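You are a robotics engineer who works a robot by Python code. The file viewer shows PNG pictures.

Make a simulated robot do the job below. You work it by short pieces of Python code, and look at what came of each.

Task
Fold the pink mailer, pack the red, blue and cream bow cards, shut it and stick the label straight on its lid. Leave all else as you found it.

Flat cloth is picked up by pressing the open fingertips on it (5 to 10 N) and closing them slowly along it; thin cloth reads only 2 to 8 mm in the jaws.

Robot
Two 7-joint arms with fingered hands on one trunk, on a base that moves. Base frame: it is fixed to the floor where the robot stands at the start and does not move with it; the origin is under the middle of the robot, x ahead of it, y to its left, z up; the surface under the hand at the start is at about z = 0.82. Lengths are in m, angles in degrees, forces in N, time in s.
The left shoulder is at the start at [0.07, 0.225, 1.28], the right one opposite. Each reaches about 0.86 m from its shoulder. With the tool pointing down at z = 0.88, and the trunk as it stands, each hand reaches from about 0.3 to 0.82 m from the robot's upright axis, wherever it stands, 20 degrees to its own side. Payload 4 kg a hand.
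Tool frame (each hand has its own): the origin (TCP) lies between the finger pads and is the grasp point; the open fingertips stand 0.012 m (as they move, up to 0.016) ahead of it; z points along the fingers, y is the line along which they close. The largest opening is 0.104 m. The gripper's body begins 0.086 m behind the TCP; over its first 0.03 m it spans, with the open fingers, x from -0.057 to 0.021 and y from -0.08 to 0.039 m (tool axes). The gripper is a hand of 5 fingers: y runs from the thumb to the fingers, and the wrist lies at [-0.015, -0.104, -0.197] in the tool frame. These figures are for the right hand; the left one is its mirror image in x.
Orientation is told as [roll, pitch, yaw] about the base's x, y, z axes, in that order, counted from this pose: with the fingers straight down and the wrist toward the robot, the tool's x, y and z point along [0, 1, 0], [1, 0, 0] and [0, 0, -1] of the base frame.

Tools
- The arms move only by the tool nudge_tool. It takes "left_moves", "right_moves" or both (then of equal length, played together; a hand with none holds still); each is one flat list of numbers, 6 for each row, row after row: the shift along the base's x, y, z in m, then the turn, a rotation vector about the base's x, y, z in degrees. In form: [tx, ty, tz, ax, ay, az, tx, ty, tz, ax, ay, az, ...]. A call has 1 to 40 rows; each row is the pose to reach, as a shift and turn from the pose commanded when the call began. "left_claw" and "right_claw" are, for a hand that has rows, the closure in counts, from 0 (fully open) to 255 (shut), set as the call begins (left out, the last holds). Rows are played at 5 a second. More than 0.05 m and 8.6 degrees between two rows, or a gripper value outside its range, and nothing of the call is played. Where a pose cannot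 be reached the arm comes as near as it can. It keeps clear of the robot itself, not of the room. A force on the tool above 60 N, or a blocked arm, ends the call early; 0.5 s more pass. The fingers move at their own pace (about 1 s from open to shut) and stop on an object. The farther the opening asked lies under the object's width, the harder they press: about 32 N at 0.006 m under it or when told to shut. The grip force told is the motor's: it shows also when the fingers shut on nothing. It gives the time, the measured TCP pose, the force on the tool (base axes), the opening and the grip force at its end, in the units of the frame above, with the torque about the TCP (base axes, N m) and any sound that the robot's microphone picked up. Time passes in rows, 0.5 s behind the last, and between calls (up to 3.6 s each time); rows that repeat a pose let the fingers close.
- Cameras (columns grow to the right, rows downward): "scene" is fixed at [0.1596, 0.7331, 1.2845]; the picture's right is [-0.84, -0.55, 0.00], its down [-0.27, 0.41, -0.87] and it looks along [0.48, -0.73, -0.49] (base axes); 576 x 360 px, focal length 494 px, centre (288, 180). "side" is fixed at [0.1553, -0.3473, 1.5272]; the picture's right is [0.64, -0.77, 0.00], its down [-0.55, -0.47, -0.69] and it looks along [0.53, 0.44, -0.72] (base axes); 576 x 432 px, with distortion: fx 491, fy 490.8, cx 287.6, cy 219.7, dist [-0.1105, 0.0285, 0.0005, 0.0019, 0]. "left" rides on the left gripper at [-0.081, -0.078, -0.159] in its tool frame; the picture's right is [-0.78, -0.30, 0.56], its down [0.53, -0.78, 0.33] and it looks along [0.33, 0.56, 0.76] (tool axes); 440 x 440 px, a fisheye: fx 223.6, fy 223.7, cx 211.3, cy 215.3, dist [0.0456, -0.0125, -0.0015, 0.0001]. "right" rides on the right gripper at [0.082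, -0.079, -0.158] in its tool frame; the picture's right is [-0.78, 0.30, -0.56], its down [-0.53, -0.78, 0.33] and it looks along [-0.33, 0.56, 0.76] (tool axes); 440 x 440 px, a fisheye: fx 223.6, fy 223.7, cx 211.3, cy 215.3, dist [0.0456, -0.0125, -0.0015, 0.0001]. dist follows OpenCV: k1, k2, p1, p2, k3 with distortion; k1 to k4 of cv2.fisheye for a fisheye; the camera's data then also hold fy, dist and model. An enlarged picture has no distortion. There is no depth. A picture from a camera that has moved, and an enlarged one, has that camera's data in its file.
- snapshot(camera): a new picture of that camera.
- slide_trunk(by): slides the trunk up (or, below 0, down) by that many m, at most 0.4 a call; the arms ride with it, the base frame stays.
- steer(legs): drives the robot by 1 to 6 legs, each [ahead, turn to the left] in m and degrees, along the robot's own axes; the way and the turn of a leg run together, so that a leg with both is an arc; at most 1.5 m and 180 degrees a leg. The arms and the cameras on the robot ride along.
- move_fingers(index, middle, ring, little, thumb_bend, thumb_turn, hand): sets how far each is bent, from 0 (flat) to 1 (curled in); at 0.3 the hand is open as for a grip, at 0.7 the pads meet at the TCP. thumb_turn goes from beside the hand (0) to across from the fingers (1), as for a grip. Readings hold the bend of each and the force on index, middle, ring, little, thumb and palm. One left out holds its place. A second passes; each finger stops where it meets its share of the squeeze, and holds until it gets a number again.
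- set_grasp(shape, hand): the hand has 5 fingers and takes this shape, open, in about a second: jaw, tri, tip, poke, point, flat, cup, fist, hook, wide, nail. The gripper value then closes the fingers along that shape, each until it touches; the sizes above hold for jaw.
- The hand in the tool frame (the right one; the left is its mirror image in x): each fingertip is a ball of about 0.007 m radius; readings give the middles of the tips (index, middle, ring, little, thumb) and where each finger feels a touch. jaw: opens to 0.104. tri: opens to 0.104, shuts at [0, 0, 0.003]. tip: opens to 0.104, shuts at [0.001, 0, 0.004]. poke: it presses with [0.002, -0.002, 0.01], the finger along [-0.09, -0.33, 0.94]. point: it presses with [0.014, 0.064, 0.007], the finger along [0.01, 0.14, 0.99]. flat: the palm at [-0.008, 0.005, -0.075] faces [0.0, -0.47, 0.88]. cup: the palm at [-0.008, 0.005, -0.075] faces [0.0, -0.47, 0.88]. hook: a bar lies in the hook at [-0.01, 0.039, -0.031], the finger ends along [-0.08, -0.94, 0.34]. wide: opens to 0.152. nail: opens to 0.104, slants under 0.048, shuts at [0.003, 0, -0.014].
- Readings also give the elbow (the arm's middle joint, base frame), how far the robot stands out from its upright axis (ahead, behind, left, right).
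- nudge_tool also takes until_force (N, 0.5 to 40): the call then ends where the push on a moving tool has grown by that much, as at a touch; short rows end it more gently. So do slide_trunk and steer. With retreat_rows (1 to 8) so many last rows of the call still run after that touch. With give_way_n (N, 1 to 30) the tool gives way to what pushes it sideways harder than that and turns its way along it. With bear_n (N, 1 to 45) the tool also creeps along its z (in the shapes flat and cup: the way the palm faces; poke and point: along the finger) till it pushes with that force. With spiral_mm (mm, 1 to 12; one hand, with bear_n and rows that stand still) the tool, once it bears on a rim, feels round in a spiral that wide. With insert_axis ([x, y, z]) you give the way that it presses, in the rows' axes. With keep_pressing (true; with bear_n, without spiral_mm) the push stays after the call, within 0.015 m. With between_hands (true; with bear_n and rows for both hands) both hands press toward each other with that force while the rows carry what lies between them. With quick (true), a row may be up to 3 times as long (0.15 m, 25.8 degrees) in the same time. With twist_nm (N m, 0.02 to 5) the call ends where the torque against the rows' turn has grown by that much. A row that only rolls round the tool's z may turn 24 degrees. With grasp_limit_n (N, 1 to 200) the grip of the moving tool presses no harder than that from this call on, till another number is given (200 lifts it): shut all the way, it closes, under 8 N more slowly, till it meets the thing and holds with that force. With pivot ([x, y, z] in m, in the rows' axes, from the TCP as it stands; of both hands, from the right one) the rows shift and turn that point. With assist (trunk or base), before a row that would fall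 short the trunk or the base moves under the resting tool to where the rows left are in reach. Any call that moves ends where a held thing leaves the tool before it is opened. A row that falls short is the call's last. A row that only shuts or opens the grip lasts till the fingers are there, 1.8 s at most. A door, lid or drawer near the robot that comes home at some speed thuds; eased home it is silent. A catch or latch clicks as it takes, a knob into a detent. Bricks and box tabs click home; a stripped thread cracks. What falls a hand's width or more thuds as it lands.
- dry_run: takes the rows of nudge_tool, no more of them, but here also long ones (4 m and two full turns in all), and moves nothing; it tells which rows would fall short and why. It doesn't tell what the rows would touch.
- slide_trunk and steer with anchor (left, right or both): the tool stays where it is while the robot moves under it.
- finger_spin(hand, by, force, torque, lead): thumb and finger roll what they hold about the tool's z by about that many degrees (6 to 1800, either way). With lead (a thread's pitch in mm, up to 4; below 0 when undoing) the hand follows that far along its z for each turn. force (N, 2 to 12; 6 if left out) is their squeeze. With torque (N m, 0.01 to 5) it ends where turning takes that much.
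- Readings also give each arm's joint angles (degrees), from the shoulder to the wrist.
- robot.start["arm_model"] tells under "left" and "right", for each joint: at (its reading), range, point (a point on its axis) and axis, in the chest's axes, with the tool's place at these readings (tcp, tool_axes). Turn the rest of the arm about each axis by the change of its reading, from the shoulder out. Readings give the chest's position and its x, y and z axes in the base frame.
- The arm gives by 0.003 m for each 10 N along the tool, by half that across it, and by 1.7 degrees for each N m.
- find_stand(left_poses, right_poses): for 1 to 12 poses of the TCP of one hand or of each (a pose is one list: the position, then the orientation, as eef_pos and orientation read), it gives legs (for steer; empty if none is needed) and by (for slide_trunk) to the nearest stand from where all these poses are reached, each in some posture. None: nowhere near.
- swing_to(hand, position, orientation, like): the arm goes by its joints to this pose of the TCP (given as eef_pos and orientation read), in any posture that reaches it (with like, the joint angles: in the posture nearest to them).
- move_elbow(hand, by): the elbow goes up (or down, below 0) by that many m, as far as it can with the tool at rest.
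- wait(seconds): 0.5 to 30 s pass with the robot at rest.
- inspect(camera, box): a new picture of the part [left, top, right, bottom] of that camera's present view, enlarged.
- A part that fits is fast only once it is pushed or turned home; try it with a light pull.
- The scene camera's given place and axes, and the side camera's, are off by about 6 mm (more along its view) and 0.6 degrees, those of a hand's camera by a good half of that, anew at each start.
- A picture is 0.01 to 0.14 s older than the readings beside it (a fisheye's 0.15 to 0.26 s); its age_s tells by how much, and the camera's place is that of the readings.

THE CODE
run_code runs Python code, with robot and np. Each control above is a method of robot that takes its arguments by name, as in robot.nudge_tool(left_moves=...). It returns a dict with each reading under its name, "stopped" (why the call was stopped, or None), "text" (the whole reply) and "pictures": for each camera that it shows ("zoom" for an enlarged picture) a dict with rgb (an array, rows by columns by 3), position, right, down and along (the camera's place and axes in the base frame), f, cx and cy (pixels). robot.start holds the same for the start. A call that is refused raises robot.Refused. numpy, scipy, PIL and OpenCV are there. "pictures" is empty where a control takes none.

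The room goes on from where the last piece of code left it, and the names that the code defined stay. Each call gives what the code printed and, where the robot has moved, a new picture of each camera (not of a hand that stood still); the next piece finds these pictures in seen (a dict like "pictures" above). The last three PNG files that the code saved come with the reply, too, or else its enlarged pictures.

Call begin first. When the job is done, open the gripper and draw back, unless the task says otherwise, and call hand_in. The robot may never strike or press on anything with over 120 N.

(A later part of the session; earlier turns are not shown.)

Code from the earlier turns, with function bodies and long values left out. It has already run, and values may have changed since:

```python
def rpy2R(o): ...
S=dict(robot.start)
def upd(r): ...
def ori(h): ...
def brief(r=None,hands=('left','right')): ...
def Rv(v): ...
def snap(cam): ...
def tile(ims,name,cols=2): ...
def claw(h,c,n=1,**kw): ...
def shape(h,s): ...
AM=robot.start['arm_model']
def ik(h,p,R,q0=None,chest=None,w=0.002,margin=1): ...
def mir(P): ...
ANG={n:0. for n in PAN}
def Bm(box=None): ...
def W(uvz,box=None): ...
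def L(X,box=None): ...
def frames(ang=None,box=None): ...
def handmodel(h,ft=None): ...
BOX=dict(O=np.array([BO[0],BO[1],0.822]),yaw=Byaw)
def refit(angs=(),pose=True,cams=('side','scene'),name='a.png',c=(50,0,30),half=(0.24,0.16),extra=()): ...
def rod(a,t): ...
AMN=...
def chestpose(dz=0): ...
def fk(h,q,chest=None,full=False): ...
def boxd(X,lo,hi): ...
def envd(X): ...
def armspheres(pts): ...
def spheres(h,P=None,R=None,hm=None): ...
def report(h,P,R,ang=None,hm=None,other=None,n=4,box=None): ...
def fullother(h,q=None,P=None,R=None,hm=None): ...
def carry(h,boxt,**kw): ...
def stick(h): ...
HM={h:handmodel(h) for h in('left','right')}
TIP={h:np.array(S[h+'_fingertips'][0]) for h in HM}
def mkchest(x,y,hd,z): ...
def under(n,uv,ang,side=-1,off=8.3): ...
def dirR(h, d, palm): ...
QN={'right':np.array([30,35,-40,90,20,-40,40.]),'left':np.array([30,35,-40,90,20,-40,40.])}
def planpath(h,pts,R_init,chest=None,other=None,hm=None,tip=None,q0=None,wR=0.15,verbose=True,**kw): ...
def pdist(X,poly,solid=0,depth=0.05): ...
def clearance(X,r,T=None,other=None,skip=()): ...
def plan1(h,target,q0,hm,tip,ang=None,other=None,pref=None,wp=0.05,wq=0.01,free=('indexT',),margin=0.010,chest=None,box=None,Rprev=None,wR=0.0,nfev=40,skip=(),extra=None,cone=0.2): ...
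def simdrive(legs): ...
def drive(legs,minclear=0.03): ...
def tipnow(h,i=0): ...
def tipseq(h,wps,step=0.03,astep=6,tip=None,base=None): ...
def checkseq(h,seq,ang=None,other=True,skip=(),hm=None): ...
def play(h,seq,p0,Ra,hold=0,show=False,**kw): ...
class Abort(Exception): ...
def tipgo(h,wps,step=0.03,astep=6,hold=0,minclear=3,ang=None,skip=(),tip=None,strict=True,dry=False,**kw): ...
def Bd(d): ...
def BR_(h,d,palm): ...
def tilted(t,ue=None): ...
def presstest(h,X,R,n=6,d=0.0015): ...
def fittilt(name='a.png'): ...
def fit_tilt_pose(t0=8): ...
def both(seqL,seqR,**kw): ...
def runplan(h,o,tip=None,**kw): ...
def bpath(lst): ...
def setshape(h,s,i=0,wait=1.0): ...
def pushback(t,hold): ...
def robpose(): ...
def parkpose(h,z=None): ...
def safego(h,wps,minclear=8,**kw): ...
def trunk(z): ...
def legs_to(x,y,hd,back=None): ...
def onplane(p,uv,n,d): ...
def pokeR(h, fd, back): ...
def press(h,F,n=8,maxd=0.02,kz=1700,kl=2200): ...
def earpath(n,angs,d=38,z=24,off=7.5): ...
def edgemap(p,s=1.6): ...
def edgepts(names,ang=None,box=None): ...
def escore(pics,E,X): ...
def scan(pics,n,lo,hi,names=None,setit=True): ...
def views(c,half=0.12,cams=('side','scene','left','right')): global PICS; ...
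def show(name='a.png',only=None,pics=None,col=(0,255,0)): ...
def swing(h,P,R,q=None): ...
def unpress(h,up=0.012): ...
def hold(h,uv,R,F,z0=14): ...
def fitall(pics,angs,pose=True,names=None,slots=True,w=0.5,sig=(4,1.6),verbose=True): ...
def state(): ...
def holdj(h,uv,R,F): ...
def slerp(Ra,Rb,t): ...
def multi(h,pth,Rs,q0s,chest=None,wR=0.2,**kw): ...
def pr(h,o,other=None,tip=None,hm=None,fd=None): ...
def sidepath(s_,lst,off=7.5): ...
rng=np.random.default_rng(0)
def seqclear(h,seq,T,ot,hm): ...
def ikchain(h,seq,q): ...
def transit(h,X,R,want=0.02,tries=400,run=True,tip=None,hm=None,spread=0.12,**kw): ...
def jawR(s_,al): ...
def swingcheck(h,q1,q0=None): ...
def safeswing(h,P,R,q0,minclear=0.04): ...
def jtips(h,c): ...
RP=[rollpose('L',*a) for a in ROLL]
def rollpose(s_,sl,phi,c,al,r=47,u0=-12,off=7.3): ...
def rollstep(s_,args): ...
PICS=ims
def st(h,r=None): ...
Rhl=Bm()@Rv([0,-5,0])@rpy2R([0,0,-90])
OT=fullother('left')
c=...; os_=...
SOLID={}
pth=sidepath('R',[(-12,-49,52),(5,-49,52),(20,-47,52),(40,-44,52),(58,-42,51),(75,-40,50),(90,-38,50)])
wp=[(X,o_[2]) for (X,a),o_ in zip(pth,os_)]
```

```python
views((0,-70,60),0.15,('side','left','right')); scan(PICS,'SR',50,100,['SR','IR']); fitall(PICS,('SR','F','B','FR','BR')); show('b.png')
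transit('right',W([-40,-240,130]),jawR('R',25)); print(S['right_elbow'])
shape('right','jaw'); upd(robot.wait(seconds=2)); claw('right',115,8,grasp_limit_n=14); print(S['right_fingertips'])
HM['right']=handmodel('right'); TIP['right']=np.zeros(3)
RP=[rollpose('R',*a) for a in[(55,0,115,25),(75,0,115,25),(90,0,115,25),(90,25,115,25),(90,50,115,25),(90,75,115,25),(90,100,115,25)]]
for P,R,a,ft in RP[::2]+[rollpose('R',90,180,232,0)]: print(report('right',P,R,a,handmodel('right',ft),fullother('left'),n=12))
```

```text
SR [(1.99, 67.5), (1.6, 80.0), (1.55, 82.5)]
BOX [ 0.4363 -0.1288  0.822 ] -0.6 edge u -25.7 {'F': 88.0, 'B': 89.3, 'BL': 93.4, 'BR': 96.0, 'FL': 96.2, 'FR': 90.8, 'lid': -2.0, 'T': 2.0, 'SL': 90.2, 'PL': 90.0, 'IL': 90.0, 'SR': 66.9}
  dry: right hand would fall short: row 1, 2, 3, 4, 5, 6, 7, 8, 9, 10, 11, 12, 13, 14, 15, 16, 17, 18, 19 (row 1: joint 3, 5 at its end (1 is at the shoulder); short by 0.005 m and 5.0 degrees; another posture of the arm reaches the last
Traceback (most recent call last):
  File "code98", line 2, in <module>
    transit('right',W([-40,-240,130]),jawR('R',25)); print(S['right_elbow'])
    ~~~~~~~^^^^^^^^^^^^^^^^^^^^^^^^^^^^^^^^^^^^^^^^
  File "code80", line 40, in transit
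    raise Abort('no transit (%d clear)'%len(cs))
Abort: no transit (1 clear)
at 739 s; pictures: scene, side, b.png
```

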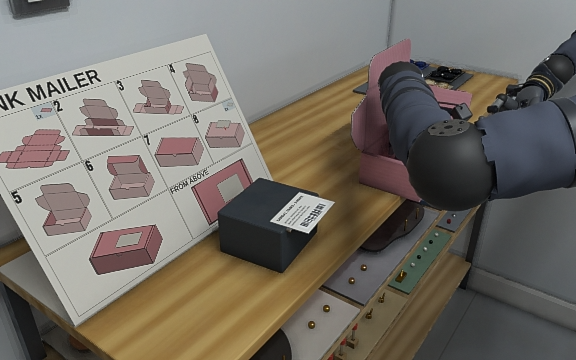

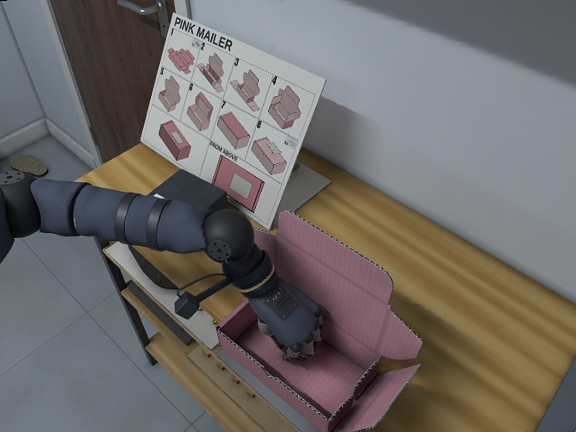

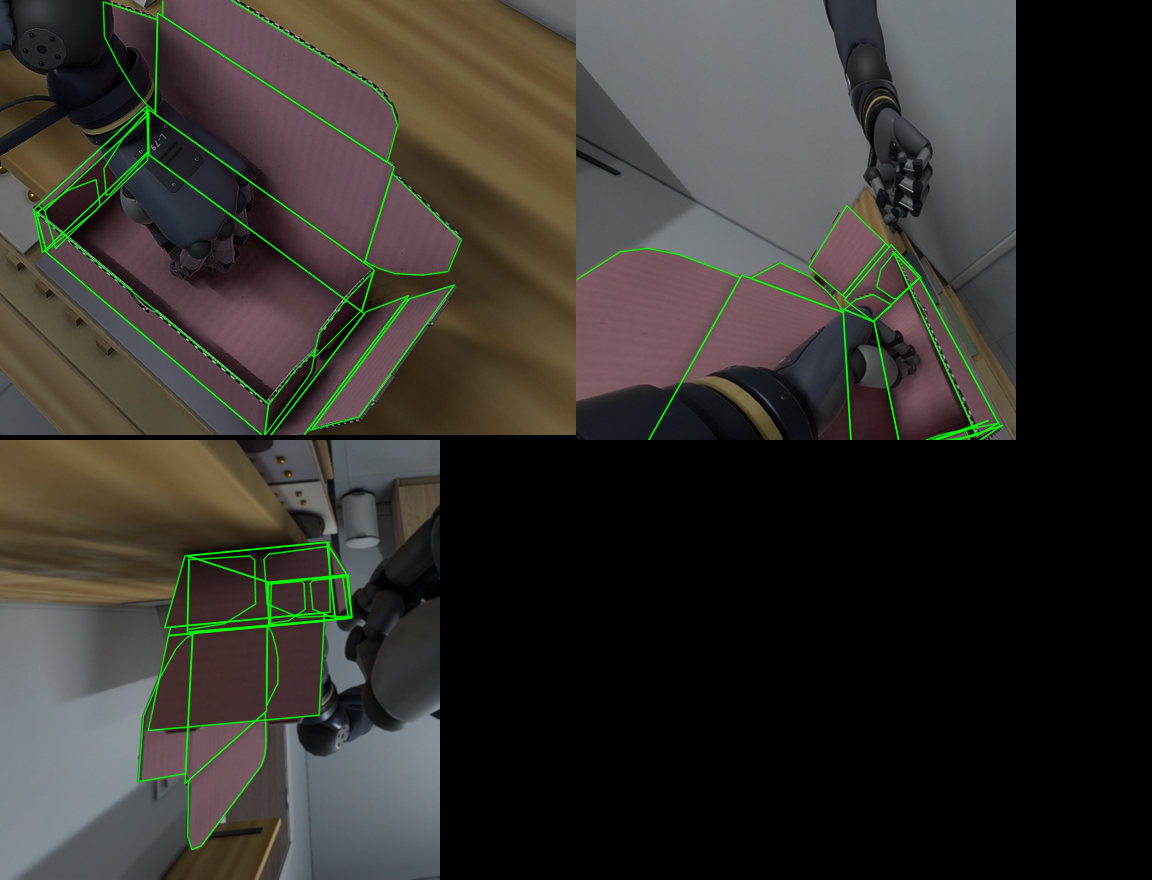

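```python
import inspect as _i
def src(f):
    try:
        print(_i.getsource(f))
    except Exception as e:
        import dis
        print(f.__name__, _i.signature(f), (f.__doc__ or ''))
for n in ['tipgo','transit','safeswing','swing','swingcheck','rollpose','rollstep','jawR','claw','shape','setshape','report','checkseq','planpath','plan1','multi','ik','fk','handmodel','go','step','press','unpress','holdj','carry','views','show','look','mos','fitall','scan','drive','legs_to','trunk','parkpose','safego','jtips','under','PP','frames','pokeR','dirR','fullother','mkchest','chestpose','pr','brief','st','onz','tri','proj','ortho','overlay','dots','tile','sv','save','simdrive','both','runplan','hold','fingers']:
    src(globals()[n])
print(S.keys())
print(ANG,BOX)
```

```text
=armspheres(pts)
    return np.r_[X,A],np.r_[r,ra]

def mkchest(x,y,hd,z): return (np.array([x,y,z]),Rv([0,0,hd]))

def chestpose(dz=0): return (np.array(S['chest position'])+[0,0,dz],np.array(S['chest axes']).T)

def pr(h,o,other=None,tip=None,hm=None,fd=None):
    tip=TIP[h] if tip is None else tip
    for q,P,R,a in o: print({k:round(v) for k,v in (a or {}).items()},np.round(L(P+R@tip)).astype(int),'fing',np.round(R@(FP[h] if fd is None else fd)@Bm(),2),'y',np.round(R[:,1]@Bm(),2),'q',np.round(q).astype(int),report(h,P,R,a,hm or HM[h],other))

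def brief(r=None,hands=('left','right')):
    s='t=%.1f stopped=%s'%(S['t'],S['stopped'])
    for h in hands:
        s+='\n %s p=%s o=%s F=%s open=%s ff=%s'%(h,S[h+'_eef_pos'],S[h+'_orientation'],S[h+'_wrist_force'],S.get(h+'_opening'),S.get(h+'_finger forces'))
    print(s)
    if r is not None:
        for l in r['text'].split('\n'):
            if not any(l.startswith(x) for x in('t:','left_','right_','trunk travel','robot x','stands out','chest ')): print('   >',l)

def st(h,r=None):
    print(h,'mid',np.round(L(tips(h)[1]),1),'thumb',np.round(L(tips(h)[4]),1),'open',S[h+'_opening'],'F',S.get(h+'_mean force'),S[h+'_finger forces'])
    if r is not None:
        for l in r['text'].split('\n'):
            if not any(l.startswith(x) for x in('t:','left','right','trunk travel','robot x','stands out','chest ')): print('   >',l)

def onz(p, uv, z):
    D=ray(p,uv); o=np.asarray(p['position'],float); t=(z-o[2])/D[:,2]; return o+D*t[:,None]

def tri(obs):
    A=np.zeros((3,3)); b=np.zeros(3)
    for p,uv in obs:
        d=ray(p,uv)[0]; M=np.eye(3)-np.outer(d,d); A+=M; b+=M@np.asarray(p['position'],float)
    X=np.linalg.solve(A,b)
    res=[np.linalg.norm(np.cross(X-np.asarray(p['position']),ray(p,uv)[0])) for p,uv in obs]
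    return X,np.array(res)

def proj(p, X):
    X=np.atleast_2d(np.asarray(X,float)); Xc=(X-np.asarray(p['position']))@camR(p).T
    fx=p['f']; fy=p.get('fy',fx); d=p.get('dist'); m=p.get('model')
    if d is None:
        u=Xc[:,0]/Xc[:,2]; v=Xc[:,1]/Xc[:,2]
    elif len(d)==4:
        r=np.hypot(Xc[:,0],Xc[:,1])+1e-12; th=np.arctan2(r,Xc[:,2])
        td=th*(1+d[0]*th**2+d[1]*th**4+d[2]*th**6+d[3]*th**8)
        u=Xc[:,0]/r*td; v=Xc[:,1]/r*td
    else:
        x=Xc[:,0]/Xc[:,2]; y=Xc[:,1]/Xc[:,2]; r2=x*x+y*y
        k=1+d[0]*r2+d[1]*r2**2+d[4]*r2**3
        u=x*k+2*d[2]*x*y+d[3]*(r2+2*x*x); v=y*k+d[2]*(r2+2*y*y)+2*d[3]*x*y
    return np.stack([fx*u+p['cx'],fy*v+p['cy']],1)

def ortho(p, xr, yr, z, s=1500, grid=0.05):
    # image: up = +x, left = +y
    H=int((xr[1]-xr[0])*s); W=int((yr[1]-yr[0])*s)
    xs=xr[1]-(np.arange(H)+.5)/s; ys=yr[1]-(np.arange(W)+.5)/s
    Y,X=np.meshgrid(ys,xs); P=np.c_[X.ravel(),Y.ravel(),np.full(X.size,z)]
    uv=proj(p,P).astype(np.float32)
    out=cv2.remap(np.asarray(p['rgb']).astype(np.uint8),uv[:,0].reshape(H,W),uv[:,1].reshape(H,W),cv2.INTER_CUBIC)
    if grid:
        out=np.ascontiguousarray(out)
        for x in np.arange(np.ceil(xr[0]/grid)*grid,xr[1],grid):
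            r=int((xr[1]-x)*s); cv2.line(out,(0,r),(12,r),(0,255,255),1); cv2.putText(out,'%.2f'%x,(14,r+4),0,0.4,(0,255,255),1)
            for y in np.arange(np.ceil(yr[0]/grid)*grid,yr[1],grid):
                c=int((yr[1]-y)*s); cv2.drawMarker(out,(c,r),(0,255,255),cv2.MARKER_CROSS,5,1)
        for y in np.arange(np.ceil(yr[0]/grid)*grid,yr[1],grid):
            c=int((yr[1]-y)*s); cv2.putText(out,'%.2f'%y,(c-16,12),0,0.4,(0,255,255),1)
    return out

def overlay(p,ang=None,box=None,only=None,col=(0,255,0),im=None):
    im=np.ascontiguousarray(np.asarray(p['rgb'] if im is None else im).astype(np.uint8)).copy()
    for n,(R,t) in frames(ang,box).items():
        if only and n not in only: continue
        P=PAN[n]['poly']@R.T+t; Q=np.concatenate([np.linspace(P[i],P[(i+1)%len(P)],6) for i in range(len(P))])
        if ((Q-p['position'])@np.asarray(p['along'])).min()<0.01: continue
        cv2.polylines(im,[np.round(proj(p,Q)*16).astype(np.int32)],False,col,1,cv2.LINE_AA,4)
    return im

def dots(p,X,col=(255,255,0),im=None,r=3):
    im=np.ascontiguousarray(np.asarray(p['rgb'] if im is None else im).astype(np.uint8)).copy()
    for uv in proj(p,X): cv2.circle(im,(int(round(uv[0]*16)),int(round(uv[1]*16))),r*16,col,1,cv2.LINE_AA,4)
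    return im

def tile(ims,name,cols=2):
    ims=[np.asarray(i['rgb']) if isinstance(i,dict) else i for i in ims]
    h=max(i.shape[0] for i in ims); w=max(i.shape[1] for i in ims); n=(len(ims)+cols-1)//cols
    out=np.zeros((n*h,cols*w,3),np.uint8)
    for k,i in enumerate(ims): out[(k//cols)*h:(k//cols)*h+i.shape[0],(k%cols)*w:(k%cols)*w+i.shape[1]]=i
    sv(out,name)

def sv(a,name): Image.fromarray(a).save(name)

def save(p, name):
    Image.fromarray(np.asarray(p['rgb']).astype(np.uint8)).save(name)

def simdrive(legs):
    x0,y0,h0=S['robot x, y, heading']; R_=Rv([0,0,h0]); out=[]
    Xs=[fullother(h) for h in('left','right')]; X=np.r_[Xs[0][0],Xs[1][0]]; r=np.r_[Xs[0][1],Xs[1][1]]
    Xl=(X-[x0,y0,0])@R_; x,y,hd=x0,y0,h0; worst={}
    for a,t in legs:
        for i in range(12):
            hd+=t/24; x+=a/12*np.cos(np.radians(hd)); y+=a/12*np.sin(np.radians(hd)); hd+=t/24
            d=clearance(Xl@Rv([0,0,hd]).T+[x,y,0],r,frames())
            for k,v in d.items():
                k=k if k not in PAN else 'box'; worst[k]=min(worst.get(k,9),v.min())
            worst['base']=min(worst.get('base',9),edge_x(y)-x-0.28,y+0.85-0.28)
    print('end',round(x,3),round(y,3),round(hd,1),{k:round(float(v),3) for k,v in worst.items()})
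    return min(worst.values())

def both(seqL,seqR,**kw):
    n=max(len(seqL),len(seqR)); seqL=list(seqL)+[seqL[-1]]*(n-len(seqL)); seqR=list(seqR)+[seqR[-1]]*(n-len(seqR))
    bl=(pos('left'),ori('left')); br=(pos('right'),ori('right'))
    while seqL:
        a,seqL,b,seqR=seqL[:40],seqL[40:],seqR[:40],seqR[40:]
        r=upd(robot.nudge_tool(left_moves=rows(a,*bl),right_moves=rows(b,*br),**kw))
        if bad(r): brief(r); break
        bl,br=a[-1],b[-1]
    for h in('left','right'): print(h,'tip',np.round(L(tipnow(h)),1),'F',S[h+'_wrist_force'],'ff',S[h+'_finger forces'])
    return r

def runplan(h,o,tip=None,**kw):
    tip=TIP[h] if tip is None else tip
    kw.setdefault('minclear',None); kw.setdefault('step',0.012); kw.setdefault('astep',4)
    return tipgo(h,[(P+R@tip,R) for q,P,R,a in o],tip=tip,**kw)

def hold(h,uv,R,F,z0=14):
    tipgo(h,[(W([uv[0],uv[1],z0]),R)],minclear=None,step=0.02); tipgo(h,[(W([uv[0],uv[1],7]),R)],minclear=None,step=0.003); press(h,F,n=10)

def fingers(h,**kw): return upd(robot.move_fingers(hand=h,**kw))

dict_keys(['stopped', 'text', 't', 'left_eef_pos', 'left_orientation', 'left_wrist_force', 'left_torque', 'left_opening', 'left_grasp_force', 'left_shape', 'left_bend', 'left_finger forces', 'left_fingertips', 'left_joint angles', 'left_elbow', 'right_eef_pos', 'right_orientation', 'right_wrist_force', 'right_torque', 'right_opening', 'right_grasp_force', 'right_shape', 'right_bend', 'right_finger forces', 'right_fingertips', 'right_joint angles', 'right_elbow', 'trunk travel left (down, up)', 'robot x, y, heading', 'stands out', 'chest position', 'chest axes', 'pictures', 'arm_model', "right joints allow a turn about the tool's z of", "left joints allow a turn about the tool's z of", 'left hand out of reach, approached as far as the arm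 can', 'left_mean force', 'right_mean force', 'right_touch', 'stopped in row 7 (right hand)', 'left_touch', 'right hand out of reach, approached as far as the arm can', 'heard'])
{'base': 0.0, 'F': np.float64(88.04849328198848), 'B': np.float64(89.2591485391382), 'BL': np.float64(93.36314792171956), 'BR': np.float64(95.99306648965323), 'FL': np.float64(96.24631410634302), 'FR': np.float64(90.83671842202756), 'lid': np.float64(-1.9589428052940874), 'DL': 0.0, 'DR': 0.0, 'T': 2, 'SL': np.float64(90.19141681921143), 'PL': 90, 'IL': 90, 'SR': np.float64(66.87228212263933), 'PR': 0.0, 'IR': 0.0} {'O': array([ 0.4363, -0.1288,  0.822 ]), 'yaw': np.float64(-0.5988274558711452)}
at 739 s; pictures: none, as the robot has not moved
```

```python
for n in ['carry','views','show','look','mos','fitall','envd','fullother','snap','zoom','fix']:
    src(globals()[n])
print(QN, AM['right']['range'])
brief()
for c in ['scene','side','left','right']:
    globals()['P_'+c]=snap(c)
tile([P_scene,P_side,P_left,P_right],'all.png')
```

```text
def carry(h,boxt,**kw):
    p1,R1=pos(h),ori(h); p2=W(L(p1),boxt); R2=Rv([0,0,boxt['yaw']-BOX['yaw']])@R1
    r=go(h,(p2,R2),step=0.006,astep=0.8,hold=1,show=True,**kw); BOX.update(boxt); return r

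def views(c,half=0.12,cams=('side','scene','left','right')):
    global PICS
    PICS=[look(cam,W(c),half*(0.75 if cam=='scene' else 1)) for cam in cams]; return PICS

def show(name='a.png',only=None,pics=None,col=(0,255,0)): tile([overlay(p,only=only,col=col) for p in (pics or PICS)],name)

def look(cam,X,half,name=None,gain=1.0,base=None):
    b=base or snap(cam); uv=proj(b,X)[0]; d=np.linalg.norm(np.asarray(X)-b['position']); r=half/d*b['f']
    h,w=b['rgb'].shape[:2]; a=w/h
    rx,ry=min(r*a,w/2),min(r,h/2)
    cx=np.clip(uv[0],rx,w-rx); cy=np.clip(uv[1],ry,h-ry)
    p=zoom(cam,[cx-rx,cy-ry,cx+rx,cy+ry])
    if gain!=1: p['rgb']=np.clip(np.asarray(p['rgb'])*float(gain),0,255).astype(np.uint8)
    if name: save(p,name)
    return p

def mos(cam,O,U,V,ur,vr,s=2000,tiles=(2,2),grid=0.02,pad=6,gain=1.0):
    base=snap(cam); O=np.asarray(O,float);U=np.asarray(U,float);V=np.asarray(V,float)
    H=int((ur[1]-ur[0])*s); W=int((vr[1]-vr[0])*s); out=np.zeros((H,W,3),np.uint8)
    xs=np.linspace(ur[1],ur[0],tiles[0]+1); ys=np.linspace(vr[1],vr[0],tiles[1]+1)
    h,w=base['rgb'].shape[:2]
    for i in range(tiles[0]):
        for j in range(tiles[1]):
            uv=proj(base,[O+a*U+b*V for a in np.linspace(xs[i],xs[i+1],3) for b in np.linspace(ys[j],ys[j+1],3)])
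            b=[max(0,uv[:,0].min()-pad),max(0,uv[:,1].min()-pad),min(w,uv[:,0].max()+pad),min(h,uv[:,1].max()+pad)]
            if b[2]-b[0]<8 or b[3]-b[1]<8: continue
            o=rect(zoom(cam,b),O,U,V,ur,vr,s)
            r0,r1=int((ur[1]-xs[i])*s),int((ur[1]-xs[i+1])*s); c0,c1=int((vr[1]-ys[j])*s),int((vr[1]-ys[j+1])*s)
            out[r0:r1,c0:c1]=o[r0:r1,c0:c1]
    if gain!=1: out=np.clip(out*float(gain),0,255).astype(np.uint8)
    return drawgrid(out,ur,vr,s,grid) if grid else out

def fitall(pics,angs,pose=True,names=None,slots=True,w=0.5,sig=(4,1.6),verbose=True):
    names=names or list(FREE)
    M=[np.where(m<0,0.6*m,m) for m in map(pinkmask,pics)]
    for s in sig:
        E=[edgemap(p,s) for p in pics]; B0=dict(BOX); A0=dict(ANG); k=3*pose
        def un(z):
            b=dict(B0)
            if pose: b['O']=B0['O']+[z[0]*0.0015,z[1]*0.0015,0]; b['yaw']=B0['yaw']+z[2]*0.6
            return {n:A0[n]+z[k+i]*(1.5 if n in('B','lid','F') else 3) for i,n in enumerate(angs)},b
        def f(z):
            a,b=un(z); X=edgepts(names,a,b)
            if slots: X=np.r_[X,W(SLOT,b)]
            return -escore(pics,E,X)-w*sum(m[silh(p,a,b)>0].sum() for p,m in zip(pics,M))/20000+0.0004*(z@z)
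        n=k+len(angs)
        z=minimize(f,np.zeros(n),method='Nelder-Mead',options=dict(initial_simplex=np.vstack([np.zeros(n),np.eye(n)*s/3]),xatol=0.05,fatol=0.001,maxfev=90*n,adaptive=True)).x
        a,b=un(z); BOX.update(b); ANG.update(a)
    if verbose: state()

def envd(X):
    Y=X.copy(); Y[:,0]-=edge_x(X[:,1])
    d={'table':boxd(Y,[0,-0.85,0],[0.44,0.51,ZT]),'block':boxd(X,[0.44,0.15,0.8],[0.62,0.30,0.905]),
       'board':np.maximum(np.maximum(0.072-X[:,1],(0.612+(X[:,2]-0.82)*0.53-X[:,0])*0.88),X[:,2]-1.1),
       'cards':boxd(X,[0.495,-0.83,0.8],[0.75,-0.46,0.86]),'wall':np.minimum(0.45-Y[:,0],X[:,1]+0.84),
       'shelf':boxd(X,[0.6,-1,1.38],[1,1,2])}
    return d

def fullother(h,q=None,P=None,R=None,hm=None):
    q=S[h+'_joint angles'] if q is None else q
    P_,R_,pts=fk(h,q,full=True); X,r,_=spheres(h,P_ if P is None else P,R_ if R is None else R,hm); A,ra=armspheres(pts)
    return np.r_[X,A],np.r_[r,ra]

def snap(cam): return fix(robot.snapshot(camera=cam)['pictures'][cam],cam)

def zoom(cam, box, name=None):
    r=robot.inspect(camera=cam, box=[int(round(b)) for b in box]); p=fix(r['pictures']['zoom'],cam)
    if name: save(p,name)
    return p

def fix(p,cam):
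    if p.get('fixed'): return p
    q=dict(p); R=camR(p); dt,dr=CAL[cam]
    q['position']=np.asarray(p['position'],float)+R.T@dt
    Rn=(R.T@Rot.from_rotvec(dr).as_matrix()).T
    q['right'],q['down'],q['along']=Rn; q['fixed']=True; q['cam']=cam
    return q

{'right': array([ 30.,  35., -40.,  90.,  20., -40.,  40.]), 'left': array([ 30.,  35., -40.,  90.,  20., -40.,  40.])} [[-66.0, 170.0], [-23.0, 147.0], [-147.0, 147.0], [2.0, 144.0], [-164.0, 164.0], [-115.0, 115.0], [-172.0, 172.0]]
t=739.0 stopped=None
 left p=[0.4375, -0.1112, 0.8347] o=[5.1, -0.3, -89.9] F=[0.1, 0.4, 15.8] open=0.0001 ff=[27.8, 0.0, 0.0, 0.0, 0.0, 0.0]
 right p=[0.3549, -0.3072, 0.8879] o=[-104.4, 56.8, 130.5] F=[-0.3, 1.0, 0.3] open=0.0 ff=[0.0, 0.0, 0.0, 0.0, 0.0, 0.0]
at 739 s; pictures: all.png
```

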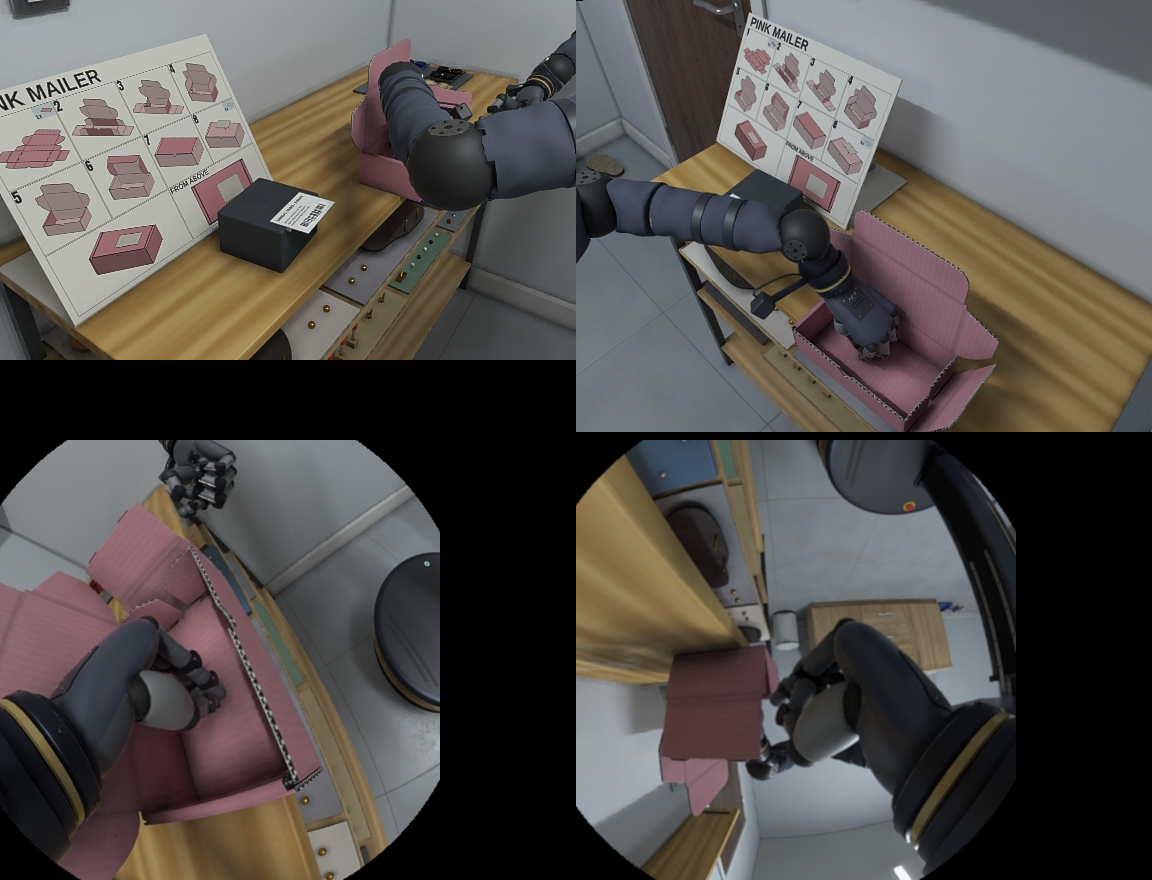

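```python
RA=[(55,0,115,25),(75,0,115,25),(90,0,115,25),(90,25,115,25),(90,50,115,25),(90,75,115,25),(90,100,115,25),(90,115,125,20),(90,130,143,15),(90,145,168,10),(90,158,192,5),(90,168,212,2),(90,180,232,0)]
RP=[rollpose('R',*a) for a in RA]
for q0 in ([45,80,-50,113,120,-68,-60],[100,20,-124,86,-41,33,123],[45,80,-50,113,-60,68,120]):
    q=np.array(q0,float); print('--')
    for (P,R,a,ft),ar in zip(RP,RA):
        q,e1,e2=ik('right',P,R,q,w=0.02,margin=5); _,_,J=fk('right',q,full=True)
        print(ar,np.round(q).astype(int),round(e1,1),round(e2,1),'elbow',np.round(J[3],2),report('right',P,R,a,handmodel('right',ft),fullother('left')))
print(S['right_elbow'],S['chest position'])
```

```text
--
(55, 0, 115, 25) [ 50  54 -49  90 125 -71 -72] 0.0 0.0 elbow [ 0.15 -0.63  1.01] ring2-IR -8; index2-IR -7; middle2-IR -7; littleT-IR -6
(75, 0, 115, 25) [ 53  51 -51  93 123 -68 -66] 0.0 0.0 elbow [ 0.16 -0.62  1.01] middle2-IR -8; ring2-IR -8; index2-IR -6; ringT-IR -1
(90, 0, 115, 25) [ 54  49 -52  95 120 -66 -62] 0.0 0.0 elbow [ 0.17 -0.61  1.01] middle2-IR -5; ring2-IR -4; index2-IR -3; middleT-IR -1
(90, 25, 115, 25) [ 55  46 -53  96 118 -64 -60] 0.0 0.0 elbow [ 0.18 -0.6   1.01] middleT-IR -1; indexT-IR -0; middle2-IR -0; index2-IR 1
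(90, 50, 115, 25) [ 55  44 -55  96 116 -62 -59] 0.0 0.0 elbow [ 0.19 -0.59  1.  ] indexT-IR -1; middleT-IR -1; ringT-IR 2; middle2-IR 2
(90, 75, 115, 25) [ 53  42 -56  95 114 -60 -59] 0.0 0.0 elbow [ 0.19 -0.59  0.99] indexT-IR -1; middleT-IR -1; ringT-IR 3; middle2-IR 4
(90, 100, 115, 25) [ 51  41 -57  94 114 -58 -61] 0.0 0.0 elbow [ 0.19 -0.58  0.98] indexT-IR -1; middleT-IR -1; ringT-IR 2; thumbT-SR 2
(90, 115, 125, 20) [ 54  41 -60  94 109 -59 -57] 0.0 0.0 elbow [ 0.2  -0.58  0.99] indexT-IR -1; middleT-IR -1; ringT-IR 2; thumbT-SR 3
(90, 130, 143, 15) [ 56  40 -62  95 105 -60 -53] 0.0 0.0 elbow [ 0.2  -0.58  1.  ] indexT-IR -2; middleT-IR -1; ringT-IR 1; thumbT-SR 2
(90, 145, 168, 10) [ 59  39 -65  95 101 -62 -49] 0.0 0.0 elbow [ 0.21 -0.57  1.  ] indexT-IR -1; middleT-IR -1; thumbT-SR 1; ringT-IR 2
(90, 158, 192, 5) [ 61  39 -67  95  97 -64 -46] 0.0 0.0 elbow [ 0.22 -0.57  1.01] middleT-IR -1; indexT-IR -1; thumbT-SR 0; ringT-IR 2
(90, 168, 212, 2) [ 62  38 -69  96  95 -66 -44] 0.0 0.0 elbow [ 0.23 -0.57  1.02] middleT-IR -1; indexT-IR -1; thumbT-SR -0; ringT-IR 1
(90, 180, 232, 0) [ 63  38 -69  96  94 -67 -43] 0.0 0.0 elbow [ 0.23 -0.57  1.02] ringT-BR -1; indexT-IR -1; middleT-IR -1; ringT-IR -0
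--
(55, 0, 115, 25) [  91   58 -109   90  -21   56   86] 0.0 0.0 elbow [ 0.17 -0.65  1.13] ring2-IR -8; index2-IR -7; middle2-IR -7; littleT-IR -6
(75, 0, 115, 25) [  94   56 -109   93  -22   52   91] 0.0 0.0 elbow [ 0.18 -0.64  1.14] middle2-IR -8; ring2-IR -8; index2-IR -6; ringT-IR -1
(90, 0, 115, 25) [  94   53 -109   95  -22   48   94] 0.0 0.0 elbow [ 0.19 -0.63  1.15] middle2-IR -5; ring2-IR -4; index2-IR -3; middleT-IR -1
(90, 25, 115, 25) [  94   51 -109   96  -22   45   95] 0.0 0.0 elbow [ 0.2  -0.62  1.15] middleT-IR -1; indexT-IR -0; middle2-IR -0; index2-IR 1
(90, 50, 115, 25) [  93   48 -109   96  -23   42   95] 0.0 0.0 elbow [ 0.21 -0.61  1.14] indexT-IR -1; middleT-IR -1; ringT-IR 2; middle2-IR 2
(90, 75, 115, 25) [  91   46 -109   95  -23   39   94] 0.0 0.0 elbow [ 0.22 -0.6   1.13] indexT-IR -1; middleT-IR -1; ringT-IR 3; middle2-IR 4
(90, 100, 115, 25) [  88   45 -109   94  -23   38   92] 0.0 0.0 elbow [ 0.23 -0.6   1.12] indexT-IR -1; middleT-IR -1; ringT-IR 2; thumbT-SR 2
(90, 115, 125, 20) [  91   43 -114   94  -26   37   96] 0.0 0.0 elbow [ 0.24 -0.59  1.13] indexT-IR -1; middleT-IR -1; ringT-IR 2; thumbT-SR 3
(90, 130, 143, 15) [  95   40 -118   95  -29   35  101] 0.0 0.0 elbow [ 0.24 -0.58  1.15] indexT-IR -2; middleT-IR -1; ringT-IR 1; thumbT-SR 2
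(90, 145, 168, 10) [  99   37 -123   95  -32   34  105] 0.0 0.0 elbow [ 0.25 -0.57  1.17] indexT-IR -1; middleT-IR -1; thumbT-SR 1; ringT-IR 2
(90, 158, 192, 5) [ 103   34 -127   95  -34   33  110] 0.0 0.0 elbow [ 0.26 -0.55  1.19] middleT-IR -1; indexT-IR -1; thumbT-SR 0; ringT-IR 2
(90, 168, 212, 2) [ 105   32 -129   96  -35   33  112] 0.0 0.0 elbow [ 0.26 -0.54  1.2 ] middleT-IR -1; indexT-IR -1; thumbT-SR -0; ringT-IR 1
(90, 180, 232, 0) [ 106   32 -131   96  -36   33  114] 0.0 0.0 elbow [ 0.26 -0.54  1.2 ] ringT-BR -1; indexT-IR -1; middleT-IR -1; ringT-IR -0
--
(55, 0, 115, 25) [ 50  54 -49  90 -55  71 108] 0.0 0.0 elbow [ 0.15 -0.63  1.01] ring2-IR -8; index2-IR -7; middle2-IR -7; littleT-IR -6
(75, 0, 115, 25) [ 53  51 -51  93 -57  68 114] 0.0 0.0 elbow [ 0.16 -0.62  1.01] middle2-IR -8; ring2-IR -8; index2-IR -6; ringT-IR -1
(90, 0, 115, 25) [ 54  49 -52  95 -60  66 118] 0.0 0.0 elbow [ 0.17 -0.61  1.01] middle2-IR -5; ring2-IR -4; index2-IR -3; middleT-IR -1
(90, 25, 115, 25) [ 55  46 -53  96 -62  64 120] 0.0 0.0 elbow [ 0.18 -0.6   1.01] middleT-IR -1; indexT-IR -0; middle2-IR -0; index2-IR 1
(90, 50, 115, 25) [ 55  44 -55  96 -64  62 121] 0.0 0.0 elbow [ 0.19 -0.59  1.  ] indexT-IR -1; middleT-IR -1; ringT-IR 2; middle2-IR 2
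(90, 75, 115, 25) [ 53  42 -56  95 -66  60 121] 0.0 0.0 elbow [ 0.19 -0.59  0.99] indexT-IR -1; middleT-IR -1; ringT-IR 3; middle2-IR 4
(90, 100, 115, 25) [ 51  41 -57  94 -66  58 119] 0.0 0.0 elbow [ 0.19 -0.58  0.98] indexT-IR -1; middleT-IR -1; ringT-IR 2; thumbT-SR 2
(90, 115, 125, 20) [ 54  41 -60  94 -71  59 123] 0.0 0.0 elbow [ 0.2  -0.58  0.99] indexT-IR -1; middleT-IR -1; ringT-IR 2; thumbT-SR 3
(90, 130, 143, 15) [ 56  40 -62  95 -75  60 127] 0.0 0.0 elbow [ 0.2  -0.58  1.  ] indexT-IR -2; middleT-IR -1; ringT-IR 1; thumbT-SR 2
(90, 145, 168, 10) [ 59  39 -65  95 -79  62 131] 0.0 0.0 elbow [ 0.21 -0.57  1.  ] indexT-IR -1; middleT-IR -1; thumbT-SR 1; ringT-IR 2
(90, 158, 192, 5) [ 61  39 -67  95 -83  64 134] 0.0 0.0 elbow [ 0.22 -0.57  1.01] middleT-IR -1; indexT-IR -1; thumbT-SR 0; ringT-IR 2
(90, 168, 212, 2) [ 62  38 -69  96 -85  66 136] 0.0 0.0 elbow [ 0.23 -0.57  1.02] middleT-IR -1; indexT-IR -1; thumbT-SR -0; ringT-IR 1
(90, 180, 232, 0) [ 63  38 -69  96 -86  67 137] 0.0 0.0 elbow [ 0.23 -0.57  1.02] ringT-BR -1; indexT-IR -1; middleT-IR -1; ringT-IR -0
[0.1049, -0.6747, 1.1543] [-0.0736, -0.1417, 1.1342]
at 739 s; pictures: none, as the robot has not moved
```

```python
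h='right'
R=ori(h)
tipgo(h,[(W([-100,-200,80]),R),(W([-130,-260,150]),R)],minclear=5,dry=True)
for tgt in ([-170,-300,170],[-130,-260,170],[-100,-280,170]):
    q,e1,e2=ik(h,W(tgt),jawR('R',25),[45,80,-50,113,120,-68,-60],w=0.02,margin=5); print(np.round(q),e1,e2)
    q0,e1,e2=ik(h,W([-130,-260,150])-R@TIP[h],R,None,w=0.02); print(np.round(q0),e1,e2)
    swingcheck(h,q,q0)
```

```text
right hand would fall short: row 1, 2, 3, 4, 5, 6 (row 1: joint 3, 5 at its end (1 is at the shoulder); short by 0.017 m and 0.0 degrees; another posture of the arm reaches the last pose; with assist the robot looks for a place from which the rows are in reach)
right fingertips at the last pose, as now bent (base frame): [[0.304, -0.387, 0.972], [0.268, -0.423, 0.975], [0.253, -0.423, 0.985], [0.241, -0.424, 0.991], [0.282, -0.425, 0.967]]
[ 48.  93. -52. 116. 152. -69. -83.] 0.005282248404974693 0.008055724794362402
[  -7.  115.  -31.  127. -163.  -41.   82.] 0.03278899600044155 0.03977824938307351
{'table': 0.095, 'block': 0.551, 'board': 0.452, 'cards': 0.151, 'wall': 0.063, 'shelf': 0.289, 'box': 0.122, 'other': 0.267} dev 0.373
[ 46.  80. -43. 114. 142. -68. -70.] 0.002473841893204331 0.004068737571018613
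[  -7.  115.  -31.  127. -163.  -41.   82.] 0.03278899600044155 0.03977824938307351
{'table': 0.062, 'block': 0.548, 'board': 0.44, 'cards': 0.107, 'wall': 0.085, 'shelf': 0.284, 'box': 0.122, 'other': 0.267} dev 0.369
[ 48.  76. -42. 106. 140. -74. -70.] 0.0018064329968145206 0.003450042599722801
[  -7.  115.  -31.  127. -163.  -41.   82.] 0.03278899600044155 0.03977824938307351
{'table': 0.052, 'block': 0.551, 'board': 0.452, 'cards': 0.096, 'wall': 0.061, 'shelf': 0.274, 'box': 0.122, 'other': 0.267} dev 0.385
at 739 s; pictures: scene, side
```

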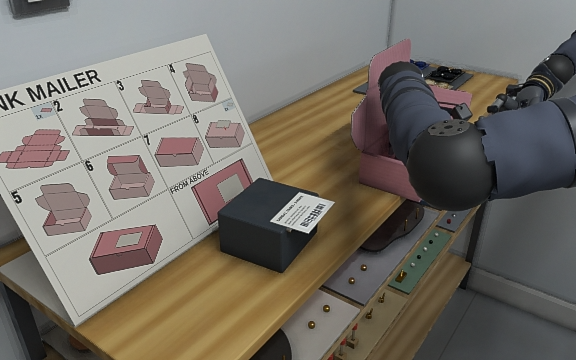

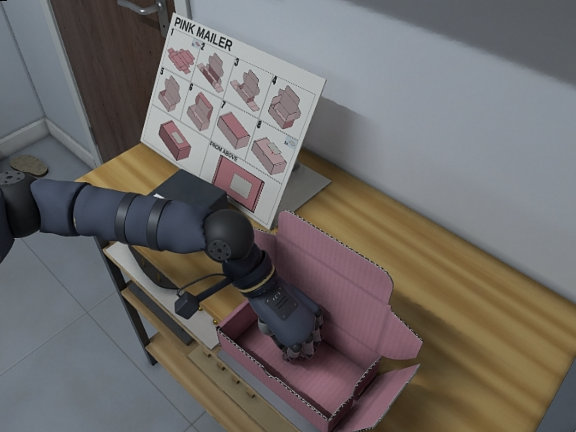

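```python
h='right'
def qclear(h,q,hm,T,ot):
    P,R,J=fk(h,q,full=True); X,r,_=spheres(h,P,R,hm); A,ra=armspheres(J)
    d=clearance(np.r_[X,A],np.r_[r,ra],T,ot); m=min(v.min() for v in d.values())
    cp=chestpose()[0]; body=(np.hypot(*(np.r_[X,A[:4]][:,:2]-cp[:2]).T)-np.r_[r,ra[:4]]).min()-0.17
    return min(m,body),P
def qpath(h,qg,tries=300,sd=25):
    sv_=dict(SOLID); SOLID.clear()
    try:
        hm=handmodel(h); T=frames(); ot=fullother('left' if h=='right' else 'right'); q0=np.array(S[h+'_joint angles']); rg=AMN[h]['rg']; best=[]
        c0=qclear(h,q0,hm,T,ot)[0]; c1=qclear(h,qg,hm,T,ot)[0]
        for k in range(tries):
            ts=np.sort(rng.random(2)); wq=[np.clip(q0+(qg-q0)*t+rng.normal(0,sd*rng.random(),7),rg[:,0]+5,rg[:,1]-5) for t in ts] if k else []
            pts=[q0]+wq+[qg]; qs=np.concatenate([np.linspace(a,b,10) for a,b in zip(pts[:-1],pts[1:])])
            cl=[];Ps=[]
            for q in qs:
                c,P=qclear(h,q,hm,T,ot); cl.append(c); Ps.append(P)
                if c<min(c0,c1,0.03)-0.002: break
            else:
                Ps=np.array(Ps); cl=np.array(cl); need=np.minimum(0.045,np.minimum(c0-0.002+0.3*np.linalg.norm(Ps-Ps[0],axis=1),c1-0.002+0.3*np.linalg.norm(Ps-Ps[-1],axis=1)))
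                if (cl>=need).all(): best.append((np.linalg.norm(np.diff(Ps,axis=0),axis=1).sum(),pts,cl))
        best.sort(key=lambda b:b[0]); print(len(best),'c0',c0,'c1',c1)
        return best
    finally: SOLID.update(sv_)
qg,e1,e2=ik(h,W([-90,-250,170]),jawR('R',25),[91,58,-109,90,-21,56,86],w=0.02,margin=5); print(np.round(qg),e1,e2)
best=qpath(h,qg)
for b in best[:3]:
    print(round(b[0],3),np.round(b[2],3))
    for q in b[1]: print('   ',np.round(q),np.round(L(fk(h,q)[0])))
```

```text
[ 102.   76. -106.  107.  -27.   62.  100.] 0.0034860844903337627 0.004093848404260805
7 c0 0.03418123431702853 c1 0.09782346345072096
0.563 [0.034 0.048 0.053 0.061 0.061 0.051 0.049 0.056 0.073 0.103 0.103 0.101 0.099 0.095 0.089 0.085 0.083 0.084 0.088 0.09  0.09  0.091 0.091 0.092
 0.093 0.094 0.095 0.096 0.097 0.098]
    [ 107.   69. -148.  121. -162.  -23.   78.] [ -78. -179.   67.]
    [ 107.   73. -110.  111.  -66.   49.   93.] [  -0. -300.  127.]
    [ 110.   81. -119.  106.  -53.   67.   99.] [-104. -367.   76.]
    [ 102.   76. -106.  107.  -27.   62.  100.] [ -90. -250.  170.]
0.675 [0.034 0.041 0.053 0.057 0.056 0.055 0.056 0.06  0.066 0.073 0.073 0.088 0.09  0.092 0.095 0.096 0.094 0.099 0.104 0.108 0.108 0.089 0.074 0.066
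 0.064 0.066 0.07  0.077 0.086 0.098]
    [ 107.   69. -148.  121. -162.  -23.   78.] [ -78. -179.   67.]
    [ 110.   86. -138.  112. -159.  -16.   68.] [  25. -346.  131.]
    [ 141.   66. -139.  139. -106.   13.  107.] [ -46. -148.  241.]
    [ 102.   76. -106.  107.  -27.   62.  100.] [ -90. -250.  170.]
0.704 [0.034 0.046 0.053 0.058 0.073 0.068 0.077 0.09  0.1   0.099 0.099 0.097 0.095 0.093 0.091 0.09  0.089 0.088 0.087 0.086 0.086 0.087 0.087 0.088
 0.088 0.091 0.092 0.094 0.096 0.098]
    [ 107.   69. -148.  121. -162.  -23.   78.] [ -78. -179.   67.]
    [ 127.   74. -142.  102. -123.    3.   70.] [ 133. -427.  216.]
    [ 112.   87. -125.  116.  -88.   -2.   86.] [  63. -384.  193.]
    [ 102.   76. -106.  107.  -27.   62.  100.] [ -90. -250.  170.]
at 739 s; pictures: none, as the robot has not moved
```

```python
def runq(h,pts,maxd=35):
    for a,b in zip(pts[:-1],pts[1:]):
        n=int(np.ceil(np.abs(b-a).max()/maxd))
        for t in (np.arange(n)+1)/n:
            q=a+(b-a)*t; P,R=fk(h,q); r=swing(h,P,R,q)
            if r['stopped'] or np.abs(np.array(S[h+'_joint angles'])-q).max()>25: raise Abort('runq off '+str(np.round(q)))
runq(h,best[2][1])
brief()
```

```text
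swing None [115.3, 71.6, -143.5, 111.0, -144.4, -10.4, 75.7] [0.0897, -0.6802, 1.1733]
swing None [112.9, 77.5, -124.3, 102.6, -102.5, 7.4, 45.8] [0.0587, -0.6906, 1.1622]
swing None [103.9, 87.8, -116.5, 116.5, -81.4, -1.5, 78.4] [0.0097, -0.6991, 1.1364]
swing None [104.2, 81.9, -112.3, 111.9, -58.8, 30.0, 93.4] [0.0416, -0.6949, 1.1449]
swing None [103.0, 75.6, -106.5, 107.0, -27.5, 62.0, 100.2] [0.0765, -0.6879, 1.1515]
t=745.9 stopped=None
 left p=[0.4376, -0.1113, 0.8347] o=[5.1, -0.3, -89.9] F=[-0.1, 0.8, 15.5] open=0.0001 ff=[27.6, 0.0, 0.0, 0.1, 0.1, 0.1]
 right p=[0.3429, -0.3775, 0.9944] o=[-0.2, -24.9, 89.6] F=[-0.2, 0.6, -0.7] open=0.0 ff=[0.0, 0.0, 0.0, 0.0, 0.1, 0.0]
at 746 s; pictures: scene, right, side
```

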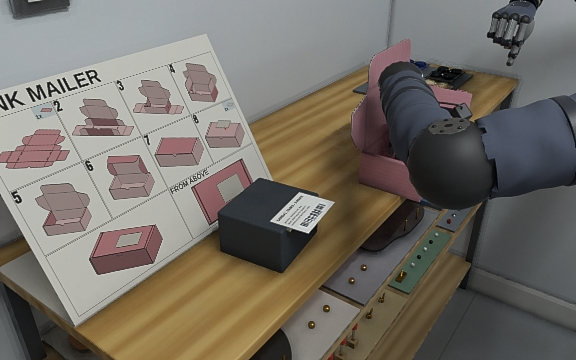

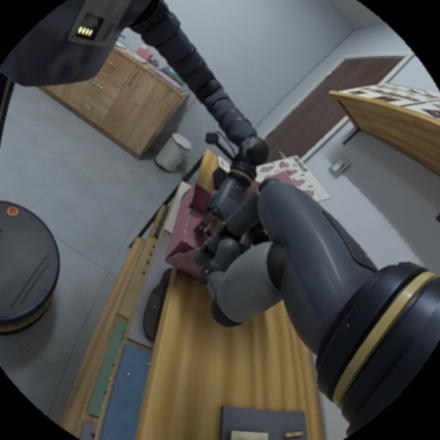

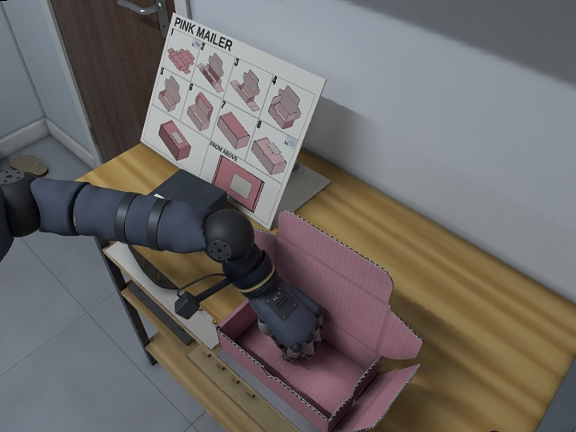

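```python
shape('right','jaw'); upd(robot.wait(seconds=2)); claw('right',115,8,grasp_limit_n=14)
HM['right']=handmodel('right'); TIP['right']=np.zeros(3); print(S['right_fingertips'],S['right_opening'],jtips('right',115))
ot=fullother('left')
for (P,R,a,ft),ar in zip(RP,RA):
    X,r,nm=spheres('right',P,R,handmodel('right',ft)); d=clearance(X,r,frames(a),ot)
    print(ar,{k:round(v.min()*1000) for k,v in d.items() if v.min()<0.03})
views([0,-110,60],0.13,('side','left','right')); scan(PICS[:2],'SR',50,90,['SR','PR','IR']); show('a.png')
```

```text
[[0.0062, 0.0351, 0.0035], [-0.0114, 0.0365, 0.004], [-0.0277, 0.0372, 0.0013], [-0.0426, 0.0379, -0.0117], [-0.0003, -0.0358, 0.0028]] 0.0571 [[ 0.0067  0.035   0.0034]
 [-0.0108  0.0356  0.0032]
 [-0.0278  0.0364  0.    ]
 [-0.0422  0.0381 -0.0121]
 [ 0.0004 -0.0363  0.0024]]
(55, 0, 115, 25) {'IR': -8}
(75, 0, 115, 25) {'DR': 23, 'IR': -8}
(90, 0, 115, 25) {'DR': 23, 'IR': -5}
(90, 25, 115, 25) {'lid': 24, 'DR': 23, 'IR': -1}
(90, 50, 115, 25) {'lid': 23, 'DR': 23, 'T': 28, 'SR': 23, 'PR': 23, 'IR': -1}
(90, 75, 115, 25) {'BR': 23, 'FR': 11, 'lid': 22, 'DR': 17, 'SR': 7, 'PR': 9, 'IR': -1, 'other': 27}
(90, 100, 115, 25) {'table': 27, 'base': 27, 'B': 25, 'BR': 17, 'FR': 6, 'lid': 21, 'DR': 16, 'SR': 3, 'PR': 21, 'IR': -1, 'other': 24}
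(90, 115, 125, 20) {'table': 21, 'base': 21, 'B': 21, 'BR': 17, 'FR': 6, 'lid': 20, 'DR': 16, 'SR': 3, 'PR': 25, 'IR': -1, 'other': 24}
(90, 130, 143, 15) {'table': 17, 'base': 17, 'B': 20, 'BR': 17, 'FR': 5, 'lid': 18, 'DR': 16, 'SR': 2, 'PR': 24, 'IR': -2, 'other': 27}
(90, 145, 168, 10) {'table': 14, 'base': 14, 'B': 19, 'BR': 16, 'FR': 4, 'lid': 17, 'DR': 15, 'SR': 1, 'PR': 22, 'IR': -1, 'other': 29}
(90, 158, 192, 5) {'table': 13, 'base': 13, 'B': 19, 'BR': 15, 'FR': 3, 'lid': 17, 'DR': 15, 'SR': 0, 'PR': 18, 'IR': -1}
(90, 168, 212, 2) {'table': 12, 'base': 11, 'B': 19, 'BR': 8, 'FR': 3, 'lid': 17, 'DR': 15, 'SR': 0, 'PR': 18, 'IR': -1}
(90, 180, 232, 0) {'table': 11, 'base': 9, 'B': 19, 'BR': -1, 'FR': 3, 'lid': 17, 'DR': 15, 'SR': 3, 'PR': 14, 'IR': -1}
SR [(1.37, 67.0), (0.94, 86.5), (0.93, 78.5)]
at 751 s; pictures: scene, right, side, a.png
```

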